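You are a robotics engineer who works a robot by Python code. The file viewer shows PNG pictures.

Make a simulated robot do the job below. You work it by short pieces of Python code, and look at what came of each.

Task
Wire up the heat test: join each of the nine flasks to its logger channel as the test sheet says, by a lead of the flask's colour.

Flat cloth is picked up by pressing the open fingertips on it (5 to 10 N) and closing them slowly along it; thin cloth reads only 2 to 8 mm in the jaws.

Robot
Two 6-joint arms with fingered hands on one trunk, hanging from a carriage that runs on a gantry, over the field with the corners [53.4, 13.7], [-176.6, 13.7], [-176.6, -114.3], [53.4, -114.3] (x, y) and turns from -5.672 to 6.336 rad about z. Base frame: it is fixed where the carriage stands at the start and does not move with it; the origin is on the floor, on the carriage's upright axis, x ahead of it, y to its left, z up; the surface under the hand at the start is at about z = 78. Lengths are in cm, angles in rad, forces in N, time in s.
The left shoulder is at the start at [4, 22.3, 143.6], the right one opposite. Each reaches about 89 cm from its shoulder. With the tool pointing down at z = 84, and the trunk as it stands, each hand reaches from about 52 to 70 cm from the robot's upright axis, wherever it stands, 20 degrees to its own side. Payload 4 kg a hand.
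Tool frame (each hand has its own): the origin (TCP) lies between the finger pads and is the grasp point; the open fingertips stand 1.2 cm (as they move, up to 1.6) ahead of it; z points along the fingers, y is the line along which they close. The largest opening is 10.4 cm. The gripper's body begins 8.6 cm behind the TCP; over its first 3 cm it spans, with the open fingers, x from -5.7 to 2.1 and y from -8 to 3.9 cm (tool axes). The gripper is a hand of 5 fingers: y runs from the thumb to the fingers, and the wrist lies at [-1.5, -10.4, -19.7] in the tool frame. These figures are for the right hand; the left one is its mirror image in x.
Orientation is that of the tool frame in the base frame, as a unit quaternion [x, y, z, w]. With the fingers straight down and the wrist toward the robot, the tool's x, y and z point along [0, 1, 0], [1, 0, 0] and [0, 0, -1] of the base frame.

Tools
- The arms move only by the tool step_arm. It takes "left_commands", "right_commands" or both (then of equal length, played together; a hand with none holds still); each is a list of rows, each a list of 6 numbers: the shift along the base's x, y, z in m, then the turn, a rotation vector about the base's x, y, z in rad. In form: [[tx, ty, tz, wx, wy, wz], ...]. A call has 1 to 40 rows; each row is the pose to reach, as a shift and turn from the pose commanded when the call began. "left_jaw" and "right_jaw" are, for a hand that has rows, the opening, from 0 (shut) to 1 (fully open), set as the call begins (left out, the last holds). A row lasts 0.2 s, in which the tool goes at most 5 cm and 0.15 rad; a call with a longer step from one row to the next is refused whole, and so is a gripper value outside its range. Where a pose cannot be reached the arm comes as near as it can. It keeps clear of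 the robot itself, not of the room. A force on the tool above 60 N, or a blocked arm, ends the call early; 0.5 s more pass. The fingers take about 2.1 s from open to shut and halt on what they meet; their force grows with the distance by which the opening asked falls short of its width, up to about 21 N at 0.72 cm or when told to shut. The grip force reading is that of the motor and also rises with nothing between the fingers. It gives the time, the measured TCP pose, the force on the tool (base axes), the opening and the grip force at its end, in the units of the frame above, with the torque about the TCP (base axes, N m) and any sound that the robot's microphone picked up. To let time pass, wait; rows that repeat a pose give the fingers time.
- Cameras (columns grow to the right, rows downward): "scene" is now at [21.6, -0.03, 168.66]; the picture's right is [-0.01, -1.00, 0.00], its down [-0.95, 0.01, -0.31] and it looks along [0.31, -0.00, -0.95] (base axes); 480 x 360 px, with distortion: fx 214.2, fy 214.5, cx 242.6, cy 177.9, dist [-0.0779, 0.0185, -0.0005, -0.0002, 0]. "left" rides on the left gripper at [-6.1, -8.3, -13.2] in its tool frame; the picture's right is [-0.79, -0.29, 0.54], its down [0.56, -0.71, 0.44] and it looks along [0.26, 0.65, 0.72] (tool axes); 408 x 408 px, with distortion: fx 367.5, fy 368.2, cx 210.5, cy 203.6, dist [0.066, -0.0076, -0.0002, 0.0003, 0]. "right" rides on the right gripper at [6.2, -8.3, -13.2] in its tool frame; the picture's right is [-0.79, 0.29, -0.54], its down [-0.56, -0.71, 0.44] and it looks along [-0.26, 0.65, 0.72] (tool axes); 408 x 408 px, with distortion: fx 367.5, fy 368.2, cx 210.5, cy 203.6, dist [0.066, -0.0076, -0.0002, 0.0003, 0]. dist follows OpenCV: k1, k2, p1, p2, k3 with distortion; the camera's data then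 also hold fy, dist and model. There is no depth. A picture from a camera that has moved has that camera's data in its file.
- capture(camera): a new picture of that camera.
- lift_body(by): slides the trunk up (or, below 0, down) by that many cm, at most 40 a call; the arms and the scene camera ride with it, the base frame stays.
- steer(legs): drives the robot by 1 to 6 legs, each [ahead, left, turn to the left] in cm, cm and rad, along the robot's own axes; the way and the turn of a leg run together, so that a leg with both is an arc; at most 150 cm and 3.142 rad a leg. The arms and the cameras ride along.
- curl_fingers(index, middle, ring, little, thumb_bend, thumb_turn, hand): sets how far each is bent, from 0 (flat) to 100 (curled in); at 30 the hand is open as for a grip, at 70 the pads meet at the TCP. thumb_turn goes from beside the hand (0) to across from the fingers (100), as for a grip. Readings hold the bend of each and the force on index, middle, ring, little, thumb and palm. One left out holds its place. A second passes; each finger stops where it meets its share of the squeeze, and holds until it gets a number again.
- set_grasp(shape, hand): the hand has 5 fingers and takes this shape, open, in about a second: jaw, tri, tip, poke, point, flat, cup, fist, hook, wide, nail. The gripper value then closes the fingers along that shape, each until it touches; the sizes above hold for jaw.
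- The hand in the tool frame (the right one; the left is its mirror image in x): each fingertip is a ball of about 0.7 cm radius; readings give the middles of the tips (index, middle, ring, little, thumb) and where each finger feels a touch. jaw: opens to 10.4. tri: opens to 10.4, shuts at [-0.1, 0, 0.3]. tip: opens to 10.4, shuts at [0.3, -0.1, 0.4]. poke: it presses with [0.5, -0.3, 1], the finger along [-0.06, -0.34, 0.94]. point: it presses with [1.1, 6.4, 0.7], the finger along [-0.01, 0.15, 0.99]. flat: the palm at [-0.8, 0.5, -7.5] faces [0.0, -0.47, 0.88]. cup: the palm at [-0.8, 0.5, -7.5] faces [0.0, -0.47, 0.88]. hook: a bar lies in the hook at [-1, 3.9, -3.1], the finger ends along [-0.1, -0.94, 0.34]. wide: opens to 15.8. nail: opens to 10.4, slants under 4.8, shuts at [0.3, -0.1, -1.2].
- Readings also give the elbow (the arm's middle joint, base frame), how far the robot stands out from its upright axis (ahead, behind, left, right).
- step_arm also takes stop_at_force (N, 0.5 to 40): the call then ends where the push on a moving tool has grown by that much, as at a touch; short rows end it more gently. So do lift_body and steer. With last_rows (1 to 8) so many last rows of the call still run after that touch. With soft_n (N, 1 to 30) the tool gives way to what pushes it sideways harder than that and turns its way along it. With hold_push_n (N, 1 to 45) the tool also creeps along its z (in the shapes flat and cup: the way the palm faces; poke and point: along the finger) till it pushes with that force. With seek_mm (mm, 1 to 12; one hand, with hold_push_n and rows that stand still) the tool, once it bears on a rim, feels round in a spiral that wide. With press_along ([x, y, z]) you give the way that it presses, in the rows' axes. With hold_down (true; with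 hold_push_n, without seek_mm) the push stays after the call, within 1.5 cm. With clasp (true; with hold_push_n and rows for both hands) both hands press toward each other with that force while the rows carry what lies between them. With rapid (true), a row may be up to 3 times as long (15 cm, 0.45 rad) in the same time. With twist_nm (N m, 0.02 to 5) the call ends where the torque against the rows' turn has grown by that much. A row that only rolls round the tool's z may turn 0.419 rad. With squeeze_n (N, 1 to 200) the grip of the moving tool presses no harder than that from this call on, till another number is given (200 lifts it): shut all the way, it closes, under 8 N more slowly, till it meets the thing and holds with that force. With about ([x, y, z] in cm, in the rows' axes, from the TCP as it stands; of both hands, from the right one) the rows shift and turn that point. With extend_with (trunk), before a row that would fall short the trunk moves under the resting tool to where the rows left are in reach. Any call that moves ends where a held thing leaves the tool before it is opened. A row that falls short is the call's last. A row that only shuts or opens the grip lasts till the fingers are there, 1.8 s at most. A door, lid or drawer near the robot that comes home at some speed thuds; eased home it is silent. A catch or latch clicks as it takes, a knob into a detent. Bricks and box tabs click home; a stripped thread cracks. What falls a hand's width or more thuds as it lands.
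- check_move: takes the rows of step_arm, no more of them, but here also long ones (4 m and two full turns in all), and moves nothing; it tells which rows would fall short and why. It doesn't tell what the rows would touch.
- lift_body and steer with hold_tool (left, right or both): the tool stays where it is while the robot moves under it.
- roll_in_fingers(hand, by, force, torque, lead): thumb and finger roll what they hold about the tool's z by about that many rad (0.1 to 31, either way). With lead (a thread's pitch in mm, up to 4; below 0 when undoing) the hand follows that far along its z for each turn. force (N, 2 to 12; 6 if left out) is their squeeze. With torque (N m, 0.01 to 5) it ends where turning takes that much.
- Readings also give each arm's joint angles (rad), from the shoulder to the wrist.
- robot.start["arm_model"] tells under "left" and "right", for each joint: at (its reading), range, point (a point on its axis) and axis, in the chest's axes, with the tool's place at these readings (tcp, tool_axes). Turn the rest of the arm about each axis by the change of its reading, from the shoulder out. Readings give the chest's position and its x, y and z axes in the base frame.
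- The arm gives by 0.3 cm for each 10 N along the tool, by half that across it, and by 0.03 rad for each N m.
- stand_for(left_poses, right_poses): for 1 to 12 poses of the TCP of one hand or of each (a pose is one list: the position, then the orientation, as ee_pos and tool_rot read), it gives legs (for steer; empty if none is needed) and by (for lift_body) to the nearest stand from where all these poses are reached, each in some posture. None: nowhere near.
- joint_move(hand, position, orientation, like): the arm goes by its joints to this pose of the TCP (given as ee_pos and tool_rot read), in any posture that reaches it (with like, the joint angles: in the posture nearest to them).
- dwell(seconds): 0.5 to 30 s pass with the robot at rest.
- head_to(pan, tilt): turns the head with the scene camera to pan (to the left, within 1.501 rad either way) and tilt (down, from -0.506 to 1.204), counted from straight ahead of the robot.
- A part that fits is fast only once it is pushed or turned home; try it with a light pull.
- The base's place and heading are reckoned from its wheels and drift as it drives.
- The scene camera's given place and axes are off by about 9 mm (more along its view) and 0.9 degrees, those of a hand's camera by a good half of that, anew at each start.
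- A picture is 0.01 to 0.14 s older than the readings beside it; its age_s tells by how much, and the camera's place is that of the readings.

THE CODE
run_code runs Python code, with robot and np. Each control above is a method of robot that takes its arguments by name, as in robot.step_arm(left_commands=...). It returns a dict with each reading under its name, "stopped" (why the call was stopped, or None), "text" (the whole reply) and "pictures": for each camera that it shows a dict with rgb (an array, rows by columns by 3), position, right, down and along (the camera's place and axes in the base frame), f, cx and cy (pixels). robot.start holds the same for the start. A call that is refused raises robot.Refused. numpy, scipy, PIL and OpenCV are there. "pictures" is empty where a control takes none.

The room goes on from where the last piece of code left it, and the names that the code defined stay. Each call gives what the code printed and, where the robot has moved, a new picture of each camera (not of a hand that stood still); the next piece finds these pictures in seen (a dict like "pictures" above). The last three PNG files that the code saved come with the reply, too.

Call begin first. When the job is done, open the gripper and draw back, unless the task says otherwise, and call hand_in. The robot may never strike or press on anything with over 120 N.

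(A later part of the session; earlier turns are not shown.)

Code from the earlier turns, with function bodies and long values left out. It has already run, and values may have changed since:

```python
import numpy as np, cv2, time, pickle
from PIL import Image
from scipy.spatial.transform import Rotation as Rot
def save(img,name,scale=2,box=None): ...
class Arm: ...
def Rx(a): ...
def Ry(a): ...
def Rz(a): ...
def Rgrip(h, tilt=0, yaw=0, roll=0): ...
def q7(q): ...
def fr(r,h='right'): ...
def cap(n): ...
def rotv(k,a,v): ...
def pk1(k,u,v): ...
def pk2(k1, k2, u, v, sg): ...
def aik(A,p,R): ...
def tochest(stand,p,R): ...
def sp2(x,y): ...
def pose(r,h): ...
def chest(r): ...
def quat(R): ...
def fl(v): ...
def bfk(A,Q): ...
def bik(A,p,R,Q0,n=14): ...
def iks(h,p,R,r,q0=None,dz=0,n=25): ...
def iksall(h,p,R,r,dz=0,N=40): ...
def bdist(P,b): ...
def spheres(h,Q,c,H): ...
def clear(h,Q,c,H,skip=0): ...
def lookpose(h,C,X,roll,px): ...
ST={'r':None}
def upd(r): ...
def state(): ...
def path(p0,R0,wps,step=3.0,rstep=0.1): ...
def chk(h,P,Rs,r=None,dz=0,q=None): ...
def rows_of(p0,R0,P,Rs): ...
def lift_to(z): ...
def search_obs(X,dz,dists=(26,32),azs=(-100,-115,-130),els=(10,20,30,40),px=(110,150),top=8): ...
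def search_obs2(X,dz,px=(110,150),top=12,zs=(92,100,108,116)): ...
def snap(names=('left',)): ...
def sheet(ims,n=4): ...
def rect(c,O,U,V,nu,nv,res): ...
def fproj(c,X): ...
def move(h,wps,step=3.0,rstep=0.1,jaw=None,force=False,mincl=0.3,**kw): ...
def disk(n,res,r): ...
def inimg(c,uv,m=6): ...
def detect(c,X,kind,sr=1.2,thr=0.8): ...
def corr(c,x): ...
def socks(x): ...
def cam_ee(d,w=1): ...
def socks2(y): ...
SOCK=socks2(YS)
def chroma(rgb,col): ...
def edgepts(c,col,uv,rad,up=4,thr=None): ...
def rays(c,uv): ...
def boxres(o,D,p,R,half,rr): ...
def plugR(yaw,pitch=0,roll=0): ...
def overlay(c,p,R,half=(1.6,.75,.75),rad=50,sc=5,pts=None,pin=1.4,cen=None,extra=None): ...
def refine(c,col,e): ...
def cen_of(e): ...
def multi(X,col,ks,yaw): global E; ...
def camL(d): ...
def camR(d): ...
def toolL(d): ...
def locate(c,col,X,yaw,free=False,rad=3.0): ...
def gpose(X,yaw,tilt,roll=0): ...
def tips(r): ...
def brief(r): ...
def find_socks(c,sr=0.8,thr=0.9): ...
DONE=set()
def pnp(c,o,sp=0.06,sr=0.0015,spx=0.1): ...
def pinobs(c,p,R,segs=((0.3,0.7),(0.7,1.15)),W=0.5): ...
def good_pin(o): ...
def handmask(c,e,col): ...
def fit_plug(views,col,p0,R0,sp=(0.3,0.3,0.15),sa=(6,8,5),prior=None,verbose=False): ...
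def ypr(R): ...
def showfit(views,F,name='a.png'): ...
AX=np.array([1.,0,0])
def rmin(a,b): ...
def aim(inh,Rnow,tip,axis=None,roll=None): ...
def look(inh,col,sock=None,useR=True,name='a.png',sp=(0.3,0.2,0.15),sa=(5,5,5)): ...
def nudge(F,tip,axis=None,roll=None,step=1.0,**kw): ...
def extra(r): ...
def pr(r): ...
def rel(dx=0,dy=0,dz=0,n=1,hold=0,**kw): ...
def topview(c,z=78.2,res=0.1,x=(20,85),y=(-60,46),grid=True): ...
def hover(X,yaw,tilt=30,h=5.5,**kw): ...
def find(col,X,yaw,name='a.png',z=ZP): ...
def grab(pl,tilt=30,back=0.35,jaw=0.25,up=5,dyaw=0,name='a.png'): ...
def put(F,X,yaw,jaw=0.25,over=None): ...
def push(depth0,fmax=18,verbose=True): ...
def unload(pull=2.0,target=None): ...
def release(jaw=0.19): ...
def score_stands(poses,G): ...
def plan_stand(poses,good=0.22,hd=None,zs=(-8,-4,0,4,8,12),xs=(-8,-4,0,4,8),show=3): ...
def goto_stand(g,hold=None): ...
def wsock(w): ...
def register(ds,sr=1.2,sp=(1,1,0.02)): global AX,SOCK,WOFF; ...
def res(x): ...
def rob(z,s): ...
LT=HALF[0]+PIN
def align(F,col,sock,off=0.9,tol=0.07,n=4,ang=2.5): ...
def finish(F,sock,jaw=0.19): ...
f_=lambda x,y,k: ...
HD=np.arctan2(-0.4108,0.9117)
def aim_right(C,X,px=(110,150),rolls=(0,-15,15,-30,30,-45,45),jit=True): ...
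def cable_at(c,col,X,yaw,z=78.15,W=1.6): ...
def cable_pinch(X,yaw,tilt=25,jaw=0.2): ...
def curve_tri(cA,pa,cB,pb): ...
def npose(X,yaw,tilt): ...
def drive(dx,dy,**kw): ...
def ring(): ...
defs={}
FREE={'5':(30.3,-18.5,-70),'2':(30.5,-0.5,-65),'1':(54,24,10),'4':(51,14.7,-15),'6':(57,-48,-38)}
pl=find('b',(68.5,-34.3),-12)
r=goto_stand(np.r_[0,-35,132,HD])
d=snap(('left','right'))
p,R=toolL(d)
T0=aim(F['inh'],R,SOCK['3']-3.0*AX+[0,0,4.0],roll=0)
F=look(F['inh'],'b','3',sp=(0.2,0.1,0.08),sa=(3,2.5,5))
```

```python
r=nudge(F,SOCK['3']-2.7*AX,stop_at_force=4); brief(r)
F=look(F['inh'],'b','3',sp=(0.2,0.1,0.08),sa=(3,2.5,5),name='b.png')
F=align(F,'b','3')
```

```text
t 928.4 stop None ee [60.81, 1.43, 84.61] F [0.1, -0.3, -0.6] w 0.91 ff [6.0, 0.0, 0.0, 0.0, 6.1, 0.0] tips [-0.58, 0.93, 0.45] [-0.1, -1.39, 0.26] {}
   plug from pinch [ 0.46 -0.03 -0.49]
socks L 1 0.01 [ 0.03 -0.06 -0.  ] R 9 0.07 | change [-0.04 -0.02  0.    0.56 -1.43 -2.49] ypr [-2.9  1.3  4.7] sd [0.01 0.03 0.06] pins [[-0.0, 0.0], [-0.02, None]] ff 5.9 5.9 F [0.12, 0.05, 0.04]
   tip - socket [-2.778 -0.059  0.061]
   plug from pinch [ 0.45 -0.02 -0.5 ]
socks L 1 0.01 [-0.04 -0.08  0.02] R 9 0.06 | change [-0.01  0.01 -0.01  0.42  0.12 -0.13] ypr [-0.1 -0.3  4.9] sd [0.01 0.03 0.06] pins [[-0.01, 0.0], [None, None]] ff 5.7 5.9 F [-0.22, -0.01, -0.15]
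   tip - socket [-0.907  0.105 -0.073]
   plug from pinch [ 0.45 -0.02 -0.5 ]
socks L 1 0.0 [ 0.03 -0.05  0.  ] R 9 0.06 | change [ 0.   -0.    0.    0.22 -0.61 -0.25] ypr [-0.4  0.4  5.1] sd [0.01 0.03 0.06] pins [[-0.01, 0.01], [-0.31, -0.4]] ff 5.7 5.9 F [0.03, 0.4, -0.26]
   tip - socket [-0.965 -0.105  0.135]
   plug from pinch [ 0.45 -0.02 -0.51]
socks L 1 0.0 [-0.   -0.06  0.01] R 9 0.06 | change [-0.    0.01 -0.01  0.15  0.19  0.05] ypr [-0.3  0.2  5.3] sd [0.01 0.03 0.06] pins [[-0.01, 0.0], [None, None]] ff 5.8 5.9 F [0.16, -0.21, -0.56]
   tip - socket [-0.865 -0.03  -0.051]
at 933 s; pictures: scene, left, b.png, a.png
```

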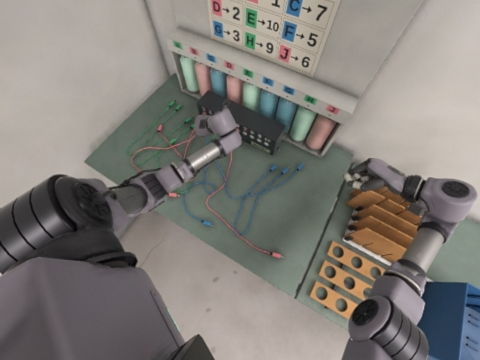

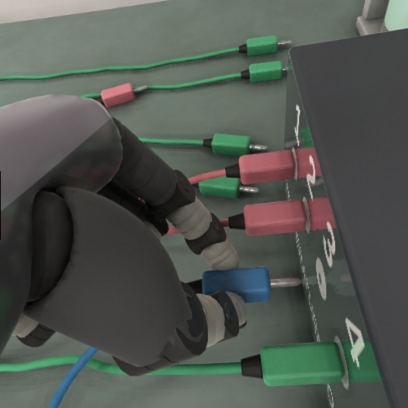

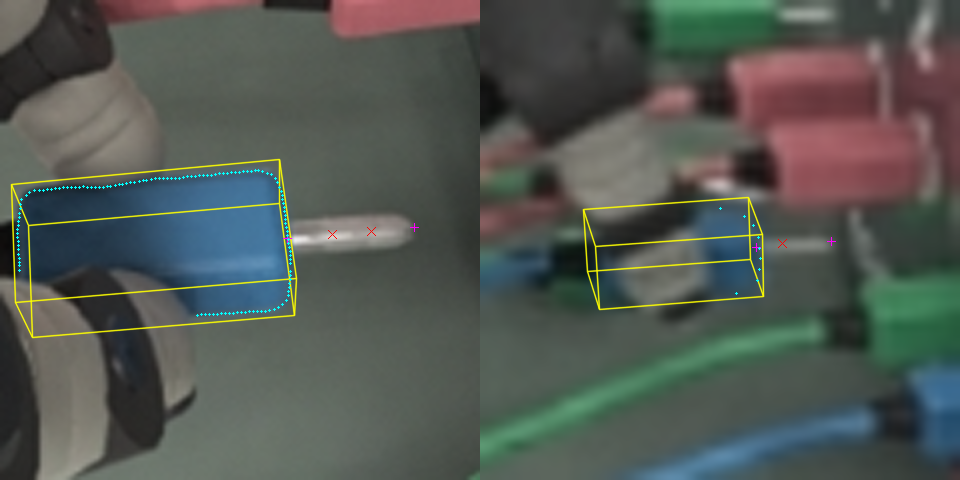

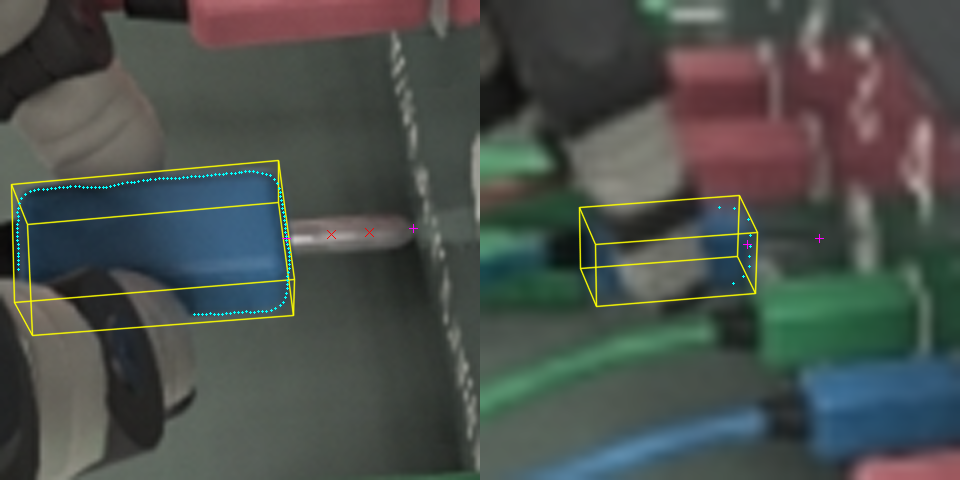

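```python
print(finish(F,'3'),DONE)
```

```text
0.01:-1.8,0.1,-0.0 | -0.02:-3.3,0.4,0.5 | 0.20:-7.3,1.4,0.9 | MISSED?
NO SNAP
False {'6', '4', '1', '2', '5'}
at 937 s; pictures: scene, left
```

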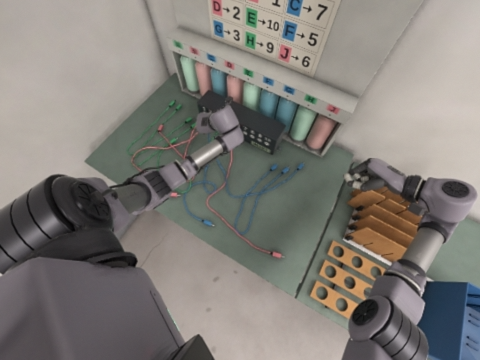

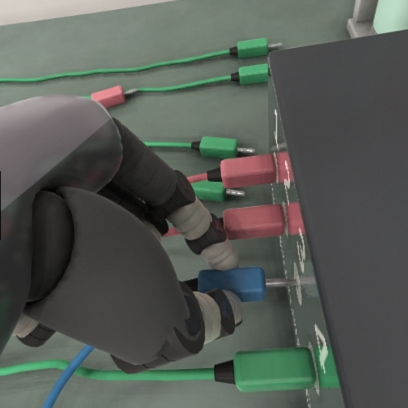

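```python
d=snap(('left','right'))
save(d['left']['rgb'],'b.png',8,(230,235,330,325))
u=fproj(camR(d),SOCK['3'])[0].astype(int); save(d['right']['rgb'],'c.png',12,(u[0]-35,u[1]-25,u[0]+25,u[1]+25))
r=rel(-0.6,n=2,hold=2); brief(r)
r=rel(-1.9,n=3,hold=1)
F=look(F['inh'],'b','3',sp=(0.3,0.1,0.08),sa=(4,3,5))
```

```text
t 938.6 stop None ee [63.51, 1.24, 84.74] F [-0.24, -0.3, -0.17] w 1.11 ff [6.0, 0.1, 0.0, 0.0, 6.1, 0.0] tips [-0.53, 0.91, 0.34] [-0.23, -1.4, 0.33] {}
   plug from pinch [ 0.41 -0.01 -0.49]
socks L 1 0.01 [-0.   -0.1   0.02] R 9 0.08 | change [ 0.02 -0.    0.09 -0.78 -5.35  2.33] ypr [1.6 5.7 4.4] sd [0.01 0.03 0.08] pins [[-0.0, 0.0], [-0.31, -0.29]] ff 5.9 6.0 F [0.14, -0.01, -0.07]
   tip - socket [-2.002  0.074  0.386]
at 940 s; pictures: scene, left, b.png, c.png, a.png
```

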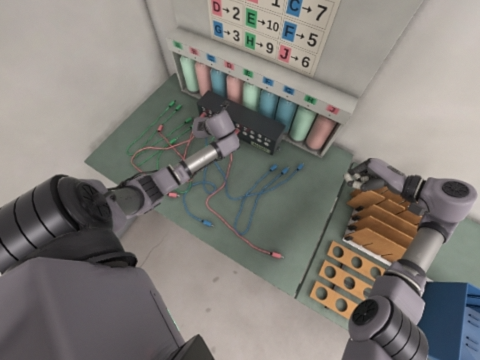

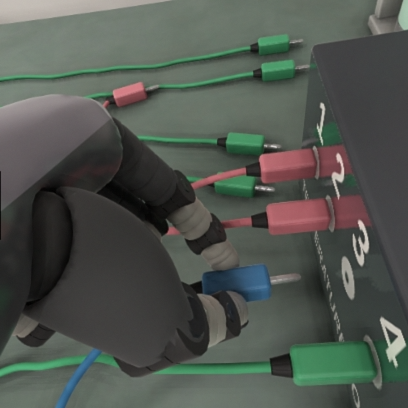

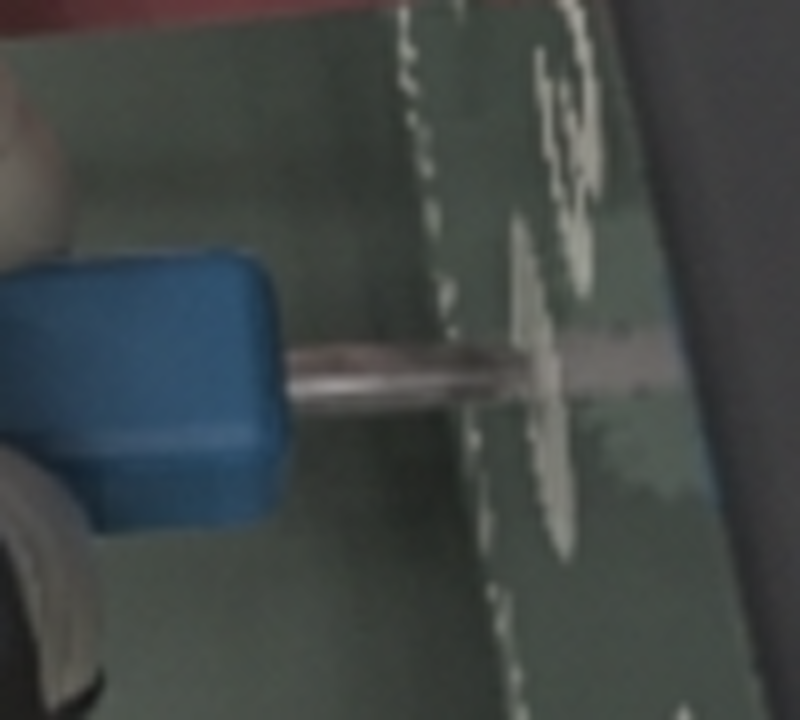

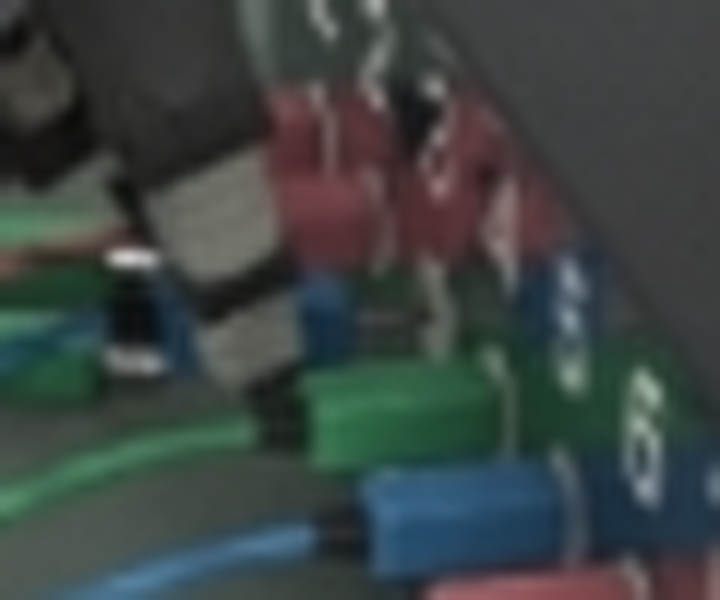

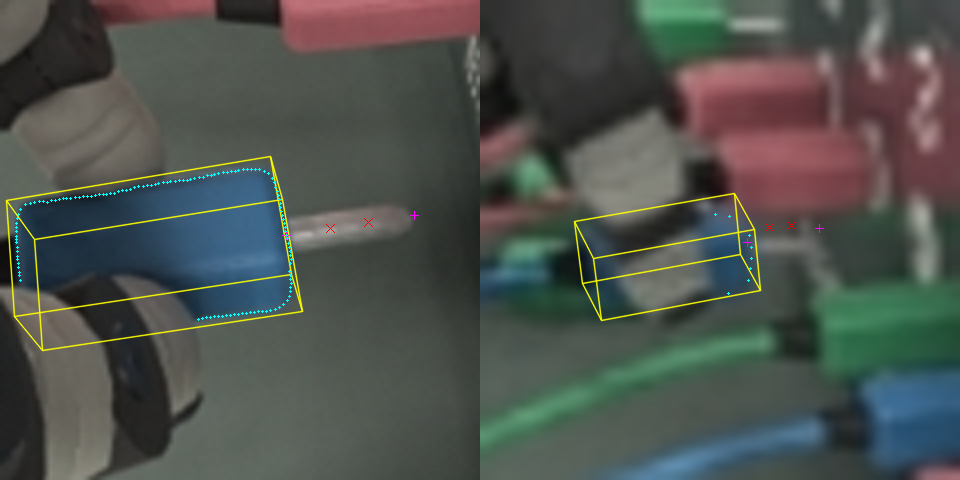

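```python
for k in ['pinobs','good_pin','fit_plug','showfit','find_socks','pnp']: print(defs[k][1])
r=rel(-0.9,n=2,hold=1)
F=look(F['inh'],'b','3',sp=(0.3,0.15,0.15),sa=(4,5,5))
```

```text
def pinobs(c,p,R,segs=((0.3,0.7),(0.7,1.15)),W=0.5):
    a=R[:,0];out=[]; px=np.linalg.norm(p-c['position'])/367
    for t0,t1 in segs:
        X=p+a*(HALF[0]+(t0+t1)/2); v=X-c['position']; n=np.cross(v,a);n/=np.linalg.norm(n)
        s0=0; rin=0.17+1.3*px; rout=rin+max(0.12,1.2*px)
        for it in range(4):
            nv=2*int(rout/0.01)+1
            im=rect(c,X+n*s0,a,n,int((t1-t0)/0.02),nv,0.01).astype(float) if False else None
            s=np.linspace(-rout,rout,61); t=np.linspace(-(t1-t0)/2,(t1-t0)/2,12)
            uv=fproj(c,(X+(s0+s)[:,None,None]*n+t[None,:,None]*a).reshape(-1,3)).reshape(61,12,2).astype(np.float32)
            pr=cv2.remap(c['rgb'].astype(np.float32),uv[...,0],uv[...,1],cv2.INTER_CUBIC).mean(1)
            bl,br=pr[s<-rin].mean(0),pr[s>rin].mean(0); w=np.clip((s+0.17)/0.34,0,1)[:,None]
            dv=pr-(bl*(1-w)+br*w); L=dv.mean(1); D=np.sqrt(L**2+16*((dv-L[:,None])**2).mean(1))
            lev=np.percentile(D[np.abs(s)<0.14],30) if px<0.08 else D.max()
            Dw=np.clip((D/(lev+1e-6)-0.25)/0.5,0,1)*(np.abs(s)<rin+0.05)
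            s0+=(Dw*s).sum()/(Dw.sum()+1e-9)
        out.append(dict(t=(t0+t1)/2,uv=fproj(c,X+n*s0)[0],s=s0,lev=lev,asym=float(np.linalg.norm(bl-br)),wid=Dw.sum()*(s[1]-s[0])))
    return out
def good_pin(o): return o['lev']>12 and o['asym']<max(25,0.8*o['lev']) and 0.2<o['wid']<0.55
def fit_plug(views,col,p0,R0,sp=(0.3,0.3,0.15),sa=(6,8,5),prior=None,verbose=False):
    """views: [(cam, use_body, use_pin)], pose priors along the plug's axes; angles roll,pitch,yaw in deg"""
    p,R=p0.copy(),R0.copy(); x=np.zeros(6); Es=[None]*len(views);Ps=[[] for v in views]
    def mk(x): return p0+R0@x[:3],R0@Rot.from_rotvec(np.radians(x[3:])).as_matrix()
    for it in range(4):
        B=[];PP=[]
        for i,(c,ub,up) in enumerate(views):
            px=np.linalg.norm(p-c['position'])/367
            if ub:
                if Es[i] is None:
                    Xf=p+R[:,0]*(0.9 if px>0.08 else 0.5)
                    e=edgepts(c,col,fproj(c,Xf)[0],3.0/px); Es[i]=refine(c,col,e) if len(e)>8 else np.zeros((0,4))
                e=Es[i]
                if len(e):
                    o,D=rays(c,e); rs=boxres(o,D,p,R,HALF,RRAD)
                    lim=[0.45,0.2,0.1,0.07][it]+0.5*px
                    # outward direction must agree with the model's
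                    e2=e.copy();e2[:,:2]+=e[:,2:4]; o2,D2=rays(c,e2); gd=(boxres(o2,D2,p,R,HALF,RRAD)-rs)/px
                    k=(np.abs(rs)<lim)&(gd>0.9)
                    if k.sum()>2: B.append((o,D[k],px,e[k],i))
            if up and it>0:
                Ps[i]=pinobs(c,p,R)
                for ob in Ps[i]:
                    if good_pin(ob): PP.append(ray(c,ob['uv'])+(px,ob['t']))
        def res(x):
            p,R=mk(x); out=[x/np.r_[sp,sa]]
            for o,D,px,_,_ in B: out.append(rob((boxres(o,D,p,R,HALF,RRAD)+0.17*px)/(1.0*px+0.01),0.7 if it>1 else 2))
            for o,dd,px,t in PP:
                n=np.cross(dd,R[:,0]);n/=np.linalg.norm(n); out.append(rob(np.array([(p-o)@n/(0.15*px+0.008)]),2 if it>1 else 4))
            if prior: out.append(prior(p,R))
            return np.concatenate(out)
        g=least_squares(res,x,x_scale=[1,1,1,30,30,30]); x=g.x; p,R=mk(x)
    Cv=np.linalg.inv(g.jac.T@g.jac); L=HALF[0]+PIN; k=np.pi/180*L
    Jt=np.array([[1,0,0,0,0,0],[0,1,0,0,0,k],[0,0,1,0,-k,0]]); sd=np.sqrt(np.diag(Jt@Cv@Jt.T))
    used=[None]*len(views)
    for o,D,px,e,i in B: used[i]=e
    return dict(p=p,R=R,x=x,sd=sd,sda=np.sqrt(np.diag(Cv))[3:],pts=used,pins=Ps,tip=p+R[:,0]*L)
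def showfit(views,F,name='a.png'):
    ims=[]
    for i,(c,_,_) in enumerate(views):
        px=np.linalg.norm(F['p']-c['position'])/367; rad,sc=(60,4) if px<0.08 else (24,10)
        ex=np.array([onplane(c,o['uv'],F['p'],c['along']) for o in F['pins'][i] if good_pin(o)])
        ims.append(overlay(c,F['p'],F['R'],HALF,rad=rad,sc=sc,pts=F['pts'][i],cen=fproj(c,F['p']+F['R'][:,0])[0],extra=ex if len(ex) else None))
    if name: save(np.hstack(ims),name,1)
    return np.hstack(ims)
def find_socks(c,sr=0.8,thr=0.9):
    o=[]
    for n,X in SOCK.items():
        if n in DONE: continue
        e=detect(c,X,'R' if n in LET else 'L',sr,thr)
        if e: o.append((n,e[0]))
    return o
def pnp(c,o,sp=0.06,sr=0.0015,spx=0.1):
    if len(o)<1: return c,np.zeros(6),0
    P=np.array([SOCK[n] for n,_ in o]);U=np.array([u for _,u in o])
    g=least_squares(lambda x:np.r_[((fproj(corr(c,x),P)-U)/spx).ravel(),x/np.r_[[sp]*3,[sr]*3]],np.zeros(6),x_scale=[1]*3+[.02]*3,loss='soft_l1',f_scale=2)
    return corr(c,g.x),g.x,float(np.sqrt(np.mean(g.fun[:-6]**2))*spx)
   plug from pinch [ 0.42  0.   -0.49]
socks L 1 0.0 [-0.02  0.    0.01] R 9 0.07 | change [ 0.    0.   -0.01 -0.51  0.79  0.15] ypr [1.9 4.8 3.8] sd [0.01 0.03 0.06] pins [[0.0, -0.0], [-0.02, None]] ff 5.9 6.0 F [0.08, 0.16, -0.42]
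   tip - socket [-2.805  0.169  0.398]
at 941 s; pictures: scene, left, a.png
```

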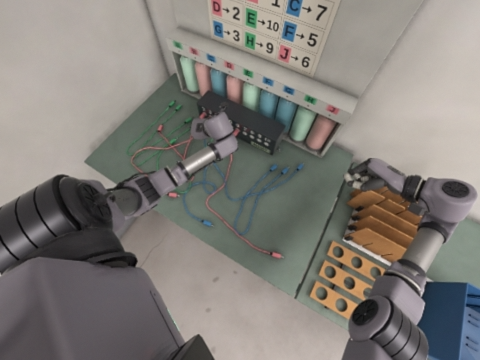

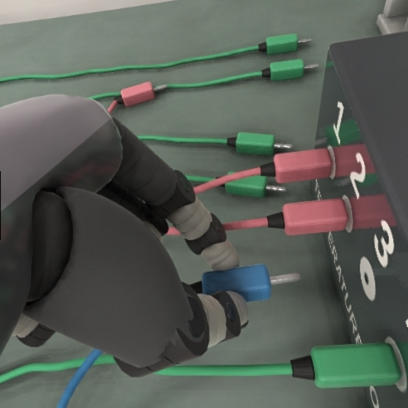

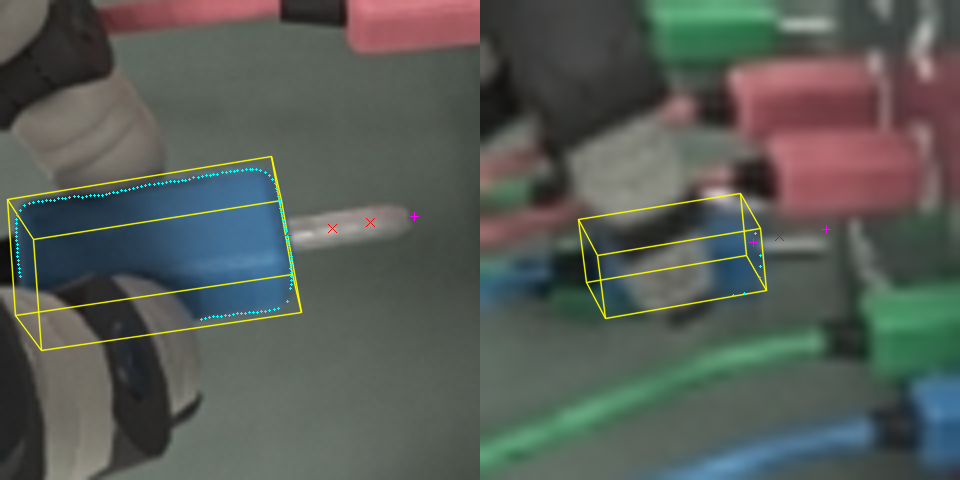

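```python
Fold=F
p,R=pose(ST['r'],'left')
r=move('left',[(p+[-1,0,4.5],R),(p+[-2,-21,4.5],R),(p+[-2,-21,1],R)],step=2); brief(r)
F=look(F['inh'],'b',None,sp=(0.3,0.15,0.15),sa=(4,5,5))
cr=F['V'][1][0]; u=fproj(cr,F['p'])[0].astype(int)
save(cr['rgb'],'b.png',14,(u[0]-28,u[1]-22,u[0]+32,u[1]+22))
print(cr['position'],F['V'][0][0]['position'],F['p'])
```

```text
t 945.0 stop None ee [58.77, -19.66, 85.54] F [1.4, 0.1, -0.2] w 0.93 ff [6.1, 0.0, 0.0, 0.0, 6.2, 0.1] tips [-0.53, 0.91, 0.34] [-0.1, -1.43, 0.31] {}
   plug from pinch [ 0.46 -0.03 -0.5 ]
socks L 3 0.02 [ 0.03 -0.08  0.03] R 9 0.06 | change [ 0.   -0.02 -0.04  1.06  3.73  0.54] ypr [2.6 1.2 4.9] sd [0.01 0.03 0.05] pins [[0.0, 0.0], [-0.02, 0.02]] ff 6.1 6.1 F [-0.05, 0.21, -0.4]
[ 48.544 -61.583 115.923] [ 60.451 -26.497 100.66 ] [ 59.805 -19.658  85.012]
at 946 s; pictures: scene, left, a.png, b.png
```

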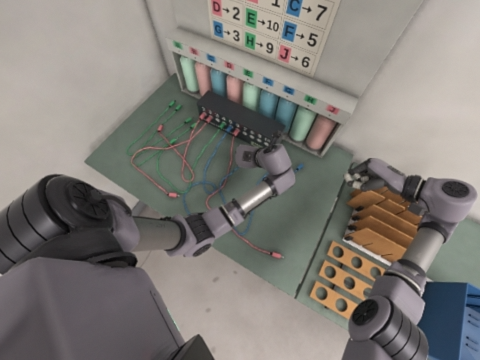

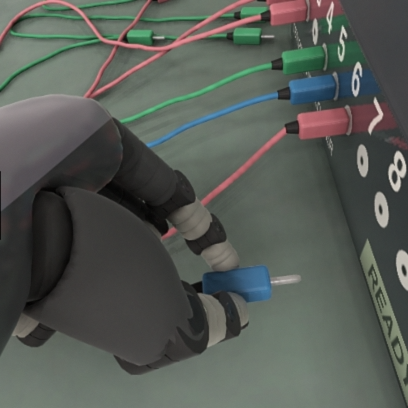

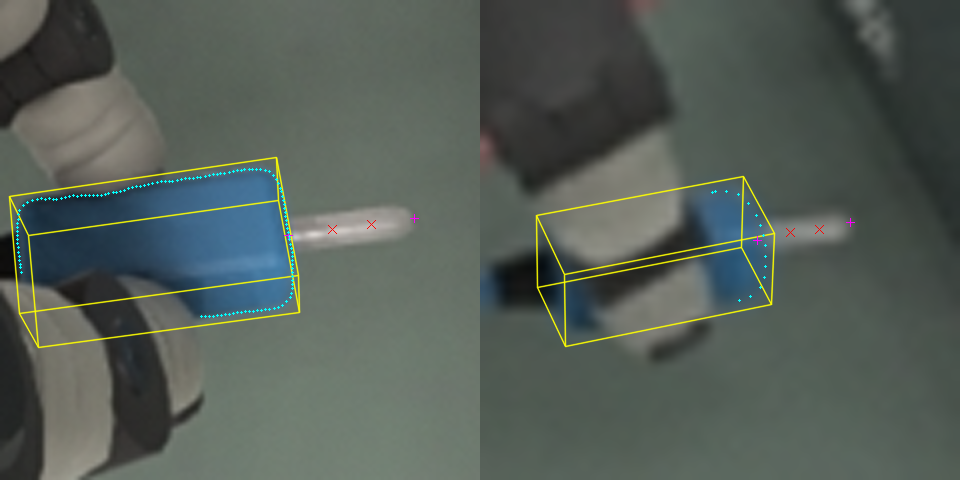

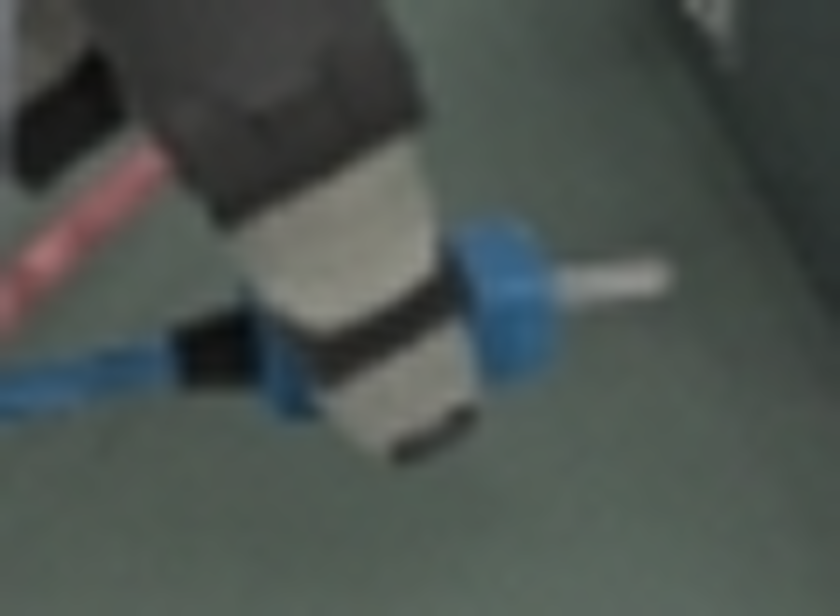

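```python
def avg_inh(L):
    return np.mean([a for a,b in L],0),Rot.from_matrix([b for a,b in L]).mean().as_matrix()
def gauge(inh,col,n=3,shift=((0,0,0),(0.07,0.1,0.25),(-0.07,-0.1,-0.25))):
    L=[]
    for i in range(n):
        if i: rel(*shift[i%len(shift)],hold=1)
        F=look(inh,col,None,sp=(0.3,0.15,0.15),sa=(4,5,5)); L.append(F['inh']); inh=F['inh']
    inh=avg_inh(L); print('tips in hand',[np.round(a+LT*b[:,0],2) for a,b in L])
    F['inh']=inh; return F
def align2(inh,col,sock,off=0.9,tol=0.06,n=4,ang=2.5,useR=False):
    """as align, but the depth (along the left camera's view) is kept from the gauged in-hand pose"""
    for i in range(n+1):
        F=look(inh,col,sock,useR=useR,sp=(0.2,0.06,0.02),sa=(2,0.4,4))
        e=F['tip']-SOCK[sock]; a=np.degrees(np.arccos(F['R'][:,0]@AX))
        if (np.hypot(e[1],e[2])<tol and a<ang+1 and e[0]>-1.4) or i==n: break
        if a>ang: nudge(F,SOCK[sock]-off*AX)
        else: rel(*(SOCK[sock]-off*AX-F['tip']),n=2,hold=1)
    return F
F=gauge(F['inh'],'b'); INH=F['inh']
```

```text
plug from pinch [ 0.46 -0.04 -0.49]
socks L 3 0.02 [ 0.03 -0.08  0.03] R 9 0.07 | change [ 0.   -0.    0.    0.09  0.22  0.15] ypr [2.8 1.  5. ] sd [0.01 0.02 0.05] pins [[0.0, 0.01], [-0.02, 0.02]] ff 6.3 6.1 F [0.27, 0.39, -0.21]
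   plug from pinch [ 0.46 -0.03 -0.49]
socks L 3 0.03 [ 0.03 -0.    0.04] R 9 0.06 | change [-0.    0.   -0.   -0.04  0.57  0.11] ypr [2.9 0.4 4.9] sd [0.01 0.02 0.05] pins [[0.0, 0.0], [-0.02, 0.02]] ff 6.1 6.1 F [-0.32, -0.15, -0.03]
   plug from pinch [ 0.46 -0.04 -0.49]
socks L 3 0.02 [-0.05 -0.11  0.07] R 9 0.07 | change [ 0.   -0.    0.01 -0.12 -0.22  0.02] ypr [2.9 0.6 4.8] sd [0.01 0.02 0.05] pins [[0.0, 0.0], [-0.03, 0.02]] ff 6.2 6.1 F [-0.12, 0.16, -0.22]
tips in hand [array([-3.04, -0.95,  2.19]), array([-3.03, -0.94,  2.22]), array([-3.03, -0.94,  2.2 ])]
at 948 s; pictures: scene, a.png
```

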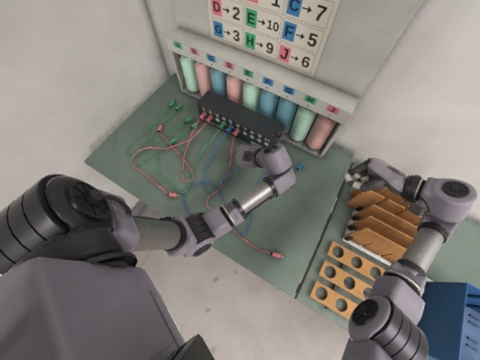

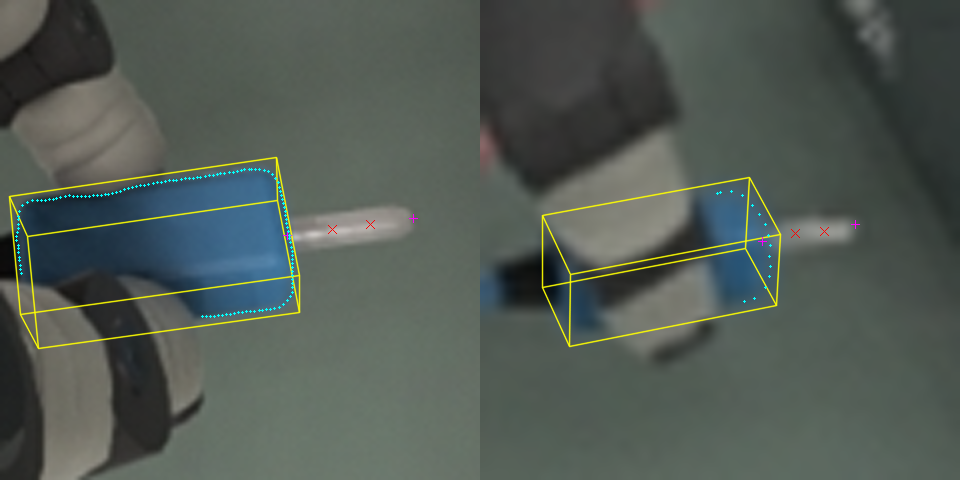

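```python
p,R=F['tool']
T0=aim(INH,R,SOCK['3']-3.0*AX+[0,0,4.2],roll=0); T1=aim(INH,R,SOCK['3']-2.7*AX,roll=0)
move('left',[(p+[0,0,3.5],R),T0],step=2); r=move('left',T1,step=1.0,stop_at_force=4); brief(r)
F=look(INH,'b','3',sp=(0.2,0.06,0.02),sa=(2,0.4,4),name='b.png')
F=align2(INH,'b','3')
```

```text
t 953.3 stop None ee [60.99, 1.36, 84.8] F [0.1, 0.0, -0.6] w 0.77 ff [5.8, 0.0, 0.0, 0.0, 6.0, 0.1] tips [-0.53, 0.91, 0.34] [-0.11, -1.51, 0.41] {}
   plug from pinch [ 0.43 -0.   -0.46]
socks L 1 0.0 [-0.04 -0.02  0.02] R 9 0.07 | change [ 0.01  0.   -0.    0.07 -0.03  0.85] ypr [ 0.9 -0.1  4.8] sd [0.01 0.02 0.03] pins [[0.0, 0.0], [None, None]] ff 5.9 5.9 F [0.02, 0.0, -0.07]
   tip - socket [-2.675  0.065  0.097]
   plug from pinch [ 0.43 -0.   -0.46]
socks L 1 0.0 [-0.04 -0.02  0.02] R 9 0.07 | change [ 0.01  0.   -0.    0.18 -0.03  0.85] ypr [ 0.9 -0.1  4.9] sd [0.01 0.02 0.03] pins [[0.0, 0.0]] ff 6.0 6.0 F [-0.32, -0.49, 0.0]
   tip - socket [-2.678  0.074  0.093]
   plug from pinch [ 0.42 -0.   -0.46]
socks L 1 0.01 [ 0.02 -0.07  0.  ] R 8 0.04 | change [ 0.    0.   -0.01  0.42 -0.    1.15] ypr [ 1.3 -0.3  5.6] sd [0.01 0.02 0.03] pins [[-0.01, 0.0]] ff 5.7 6.0 F [-0.05, 0.39, -0.24]
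   tip - socket [-0.919  0.018 -0.05 ]
at 956 s; pictures: scene, left, b.png, a.png
```

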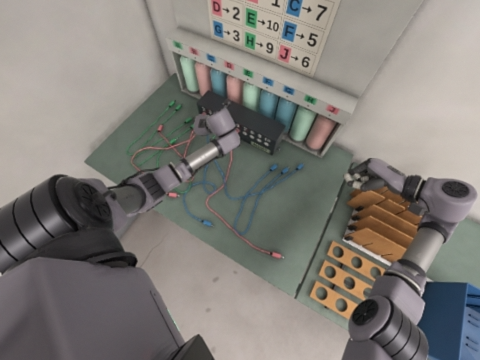

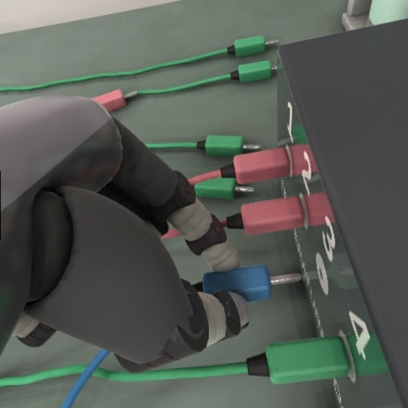

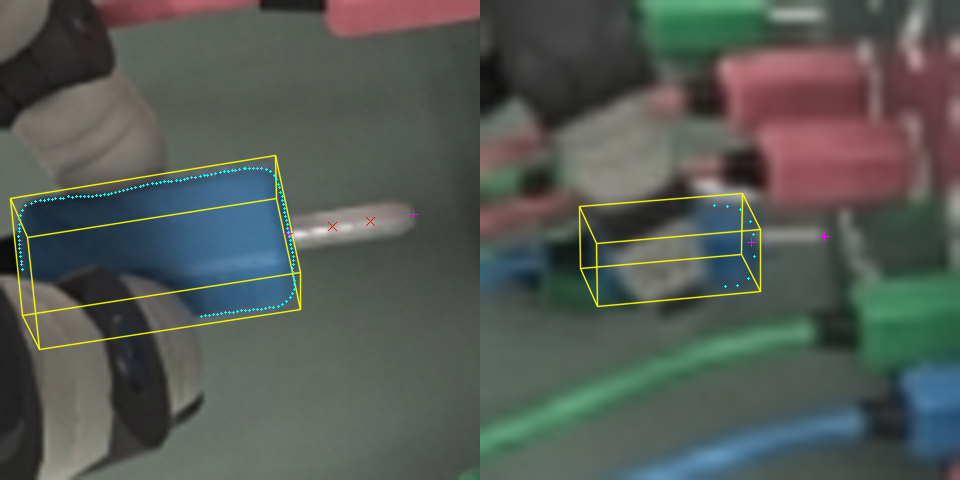

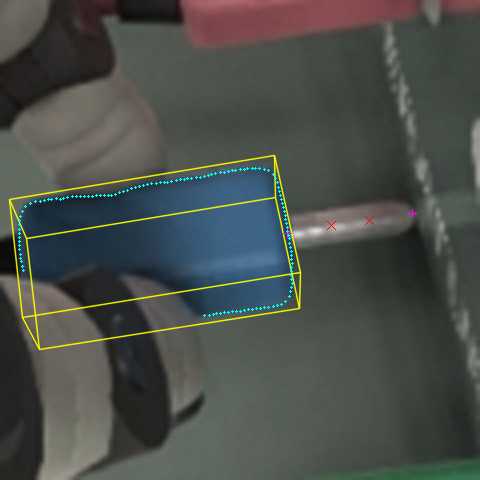

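```python
rel(0,-0.02,0.07,hold=1)
print(finish(F,'3'),DONE)
```

```text
0.11:-0.0,0.0,-0.5 | 0.36:-0.1,-0.1,0.1 | 0.54:-2.7,0.3,0.3 | 0.65:-4.2,0.8,0.5 | 0.85:-4.6,0.6,-0.1 | 0.96:-9.3,-0.6,0.9 | 1.12:-11.9,-0.4,0.6 | 1.63:-11.5,-0.7,0.5 snap | 1.57:-12.7,-0.6,1.2 | 1.61:-15.7,-0.4,0.6
65.22:-11.0,0.2,-0.3 | 65.17:-5.7,-0.1,-0.4 | 64.94:-0.4,1.0,-2.4 | 64.98:2.2,-0.2,-0.4
True {'6', '3', '4', '1', '2', '5'}
at 977 s; pictures: scene, left
```

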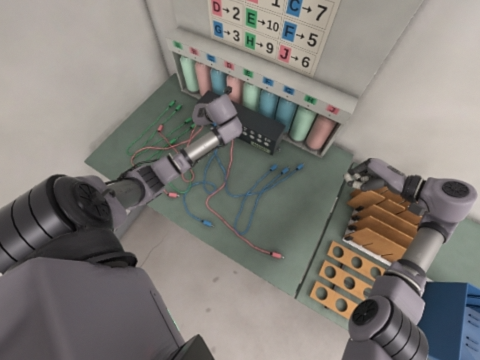

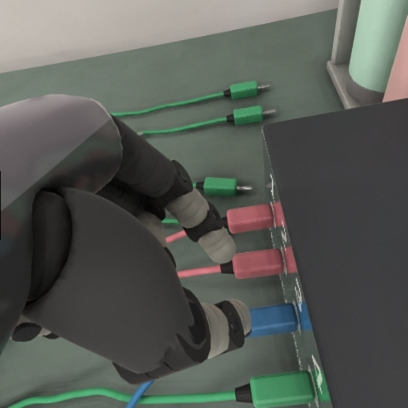

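```python
FREE['3']=(69,-39,-8)
move('left',gpose((57,-4,91),0,30))
r=goto_stand(np.r_[-2,-56,132,HD])
hover((62,-29.3),-8,h=6)
pl=find('b',(62,-29.3),-8)
d=snap(('left','right'))
Image.fromarray(topview(camR(d),res=0.06,x=(30,75),y=(-50,5))).save('b.png')
```

```text
stand [-1.99, -55.8, 131.96] -0.412 hand [54.65, -24.84, 91.09]
plug [ 62.48 -29.42  78.55] -15.7 inliers 0.92
at 983 s; pictures: scene, right, left, a.png, b.png
```

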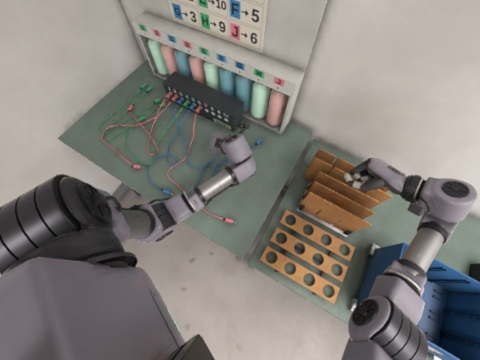

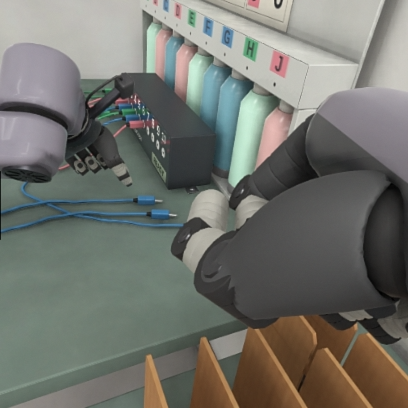

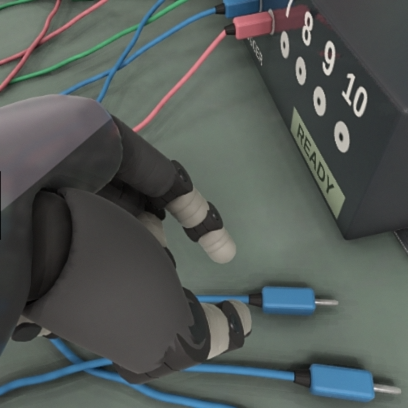

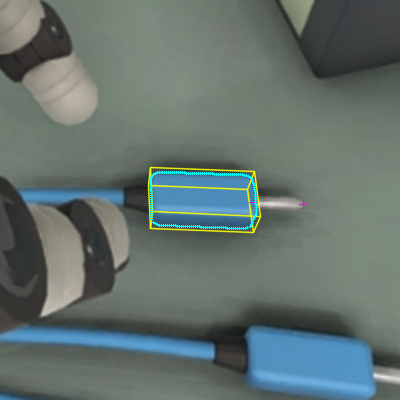

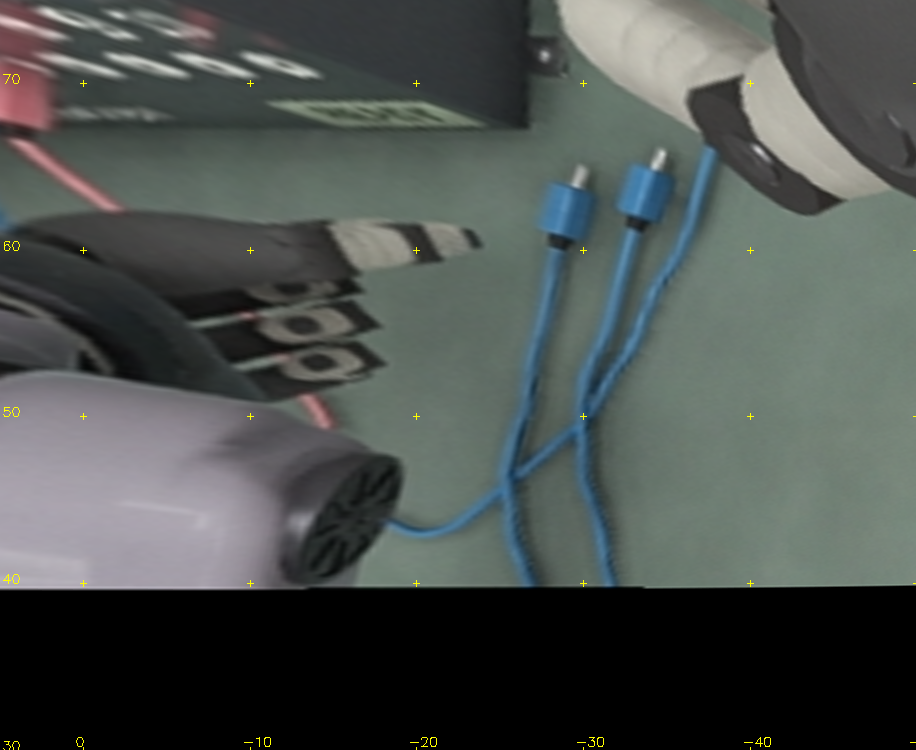

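```python
F=grab(pl,jaw=0.21,up=6,back=0.5,dyaw=3)
p,R=F['tool']
T0=aim(F['inh'],R,SOCK['9']-4.5*AX+[0,0,1],roll=0); move('left',T0,step=1.5)
r=goto_stand(np.r_[1,-47,132,HD],hold='left')
d=snap(('left','right')); register([d])
F=gauge(F['inh'],'b'); INH=F['inh']
```

```text
STOPPED stopped in row 12 (left hand): the force on the tool changed by as much as was asked; the commanded pose now lies on the row's line, as far along as the tool got
tips z [78.93 78.91]
t 990.4 stop None ee [61.78, -29.33, 79.08] F [0.04, -1.24, 4.87] w 0.61 ff [14.6, 0.1, 0.0, 0.1, 19.5, 0.1] tips [-0.62, 0.7, 0.37] [0.08, -1.43, 0.28] {}
on table [ 62.36 -29.64  78.55] [-18.7  -0.3   2.3] in hand [-0.15  -0.354  0.841] [-0.804 -0.318  0.502]
t 993.6 stop None ee [61.49, -29.29, 85.08] F [0.5, -0.1, -1.0] w 0.54 ff [7.6, 0.0, 0.1, 0.1, 7.7, 0.1] tips [-0.59, 0.82, 0.38] [0.09, -1.45, 0.24] {}
   plug from pinch [ 0.23 -0.03 -0.52]
socks L 4 0.03 [-0.01 -0.01  0.03] R 9 0.06 | change [ 0.04  0.03 -0.02  1.81 -0.19  1.34] ypr [-17.5  -0.3   4.1] sd [0.01 0.04 0.11] pins [[-0.0, 0.01]] ff 7.8 7.7 F [0.17, -0.08, -0.47]
stand [0.84, -47.19, 132.07] -0.418 hand [59.2, -19.03, 85.39]
registered [-0.038  0.029 -0.001] sd [0.047 0.043 0.001] n [3, 8] max res 1.6
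   plug from pinch [ 0.23  0.02 -0.51]
socks L 3 0.01 [-0.   -0.03 -0.02] R 8 0.07 | change [ 0.04  0.06  0.02  1.35 -2.69  1.09] ypr [1.  2.6 5.1] sd [0.01 0.02 0.05] pins [[-0.0, 0.01], [-0.04, 0.02]] ff 7.2 7.4 F [0.25, -0.02, 0.15]
   plug from pinch [ 0.23  0.03 -0.55]
socks L 3 0.01 [-0.05 -0.04  0.03] R 9 0.07 | change [-0.    0.01 -0.04  0.05  0.34  0.25] ypr [1.3 2.2 5.1] sd [0.01 0.02 0.05] pins [[0.0, 0.01], [-0.02, 0.01]] ff 7.2 7.3 F [0.13, 0.09, -0.01]
   plug from pinch [ 0.23  0.03 -0.54]
socks L 3 0.03 [-0.01 -0.05  0.05] R 8 0.07 | change [ 0.    0.    0.   -0.02  0.1  -0.05] ypr [1.2 2.1 5.1] sd [0.01 0.02 0.05] pins [[0.0, 0.01], [-0.04, 0.03]] ff 7.3 7.3 F [-0.33, 0.22, -0.18]
tips in hand [array([-2.67, -1.11,  2.2 ]), array([-2.65, -1.08,  2.25]), array([-2.65, -1.08,  2.25])]
at 1002 s; pictures: scene, right, left, a.png
```

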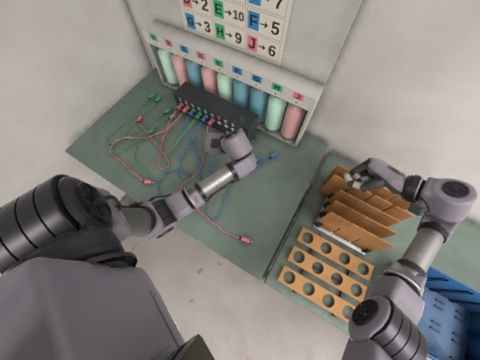

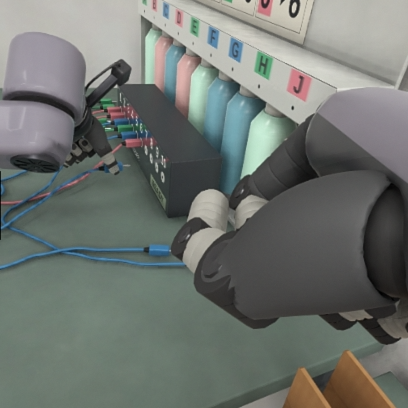

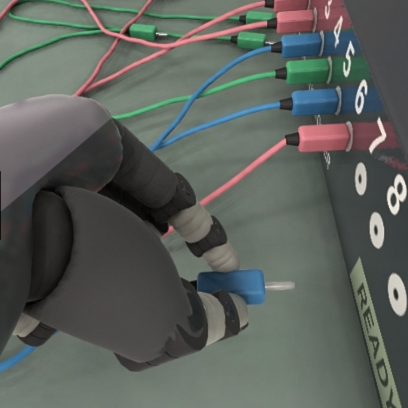

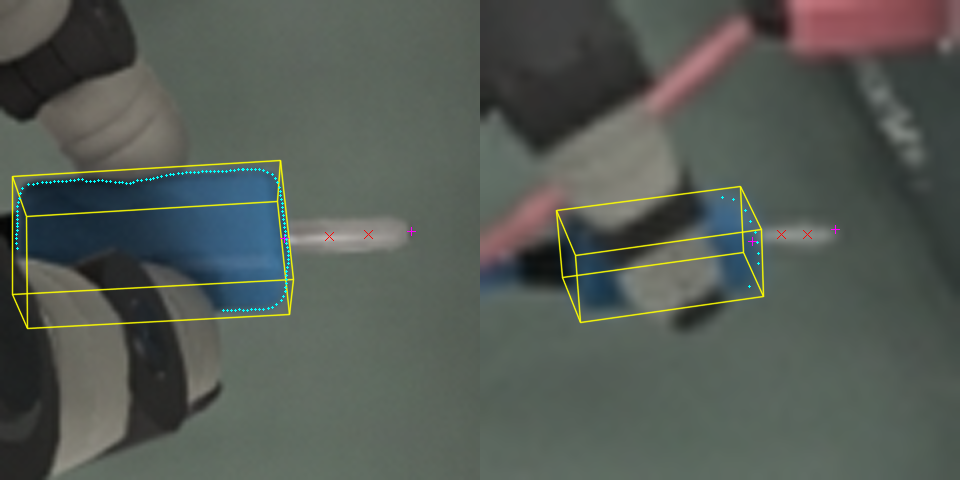

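```python
p,R=F['tool']
T1=aim(INH,R,SOCK['7']-2.7*AX,roll=0); r=move('left',T1,step=1.0,stop_at_force=4); brief(r)
F=look(INH,'b','7',sp=(0.2,0.08,0.06),sa=(2,1.5,4),name='b.png'); INH=F['inh']
F=align2(INH,'b','7')
```

```text
t 1005.6 stop None ee [61.16, -12.29, 84.71] F [0.5, 0.0, -0.5] w 0.53 ff [7.3, 0.0, 0.1, 0.0, 7.3, 0.0] tips [-0.59, 0.82, 0.38] [0.06, -1.47, 0.27] {}
   plug from pinch [ 0.22  0.03 -0.54]
socks L 2 0.02 [-0.07  0.01 -0.02] R 8 0.05 | change [-0.    0.   -0.01 -0.12 -0.34  0.56] ypr [0.7 0.2 5.1] sd [0.01 0.02 0.04] pins [[0.01, -0.0], [-0.01, 0.01]] ff 7.3 7.3 F [-0.14, -0.21, 0.26]
   tip - socket [-2.724  0.095 -0.073]
   plug from pinch [ 0.22  0.03 -0.55]
socks L 2 0.02 [-0.07  0.01 -0.02] R 8 0.04 | change [-0.    0.   -0.   -0.13 -0.01  0.06] ypr [0.8 0.2 5. ] sd [0.01 0.02 0.03] pins [[0.01, -0.0]] ff 7.3 7.3 F [-0.47, -0.18, 0.32]
   tip - socket [-2.725  0.094 -0.08 ]
   plug from pinch [ 0.21  0.03 -0.55]
socks L 2 0.03 [-0.02 -0.06 -0.03] R 9 0.07 | change [-0.01 -0.   -0.   -0.08 -0.01  0.12] ypr [0.8 0.3 5.1] sd [0.01 0.02 0.03] pins [[0.0, -0.0]] ff 7.3 7.4 F [-0.55, 0.07, 0.0]
   tip - socket [-0.907  0.099  0.052]
   plug from pinch [ 0.21  0.03 -0.55]
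socks L 2 0.03 [0.03 0.05 0.04] R 8 0.05 | change [-0.01  0.   -0.   -0.05 -0.01  0.18] ypr [0.8 0.3 5.1] sd [0.01 0.02 0.03] pins [[0.0, -0.0]] ff 7.3 7.2 F [-0.37, 0.35, -0.17]
   tip - socket [-0.922 -0.002 -0.044]
at 1009 s; pictures: scene, left, b.png, a.png
```

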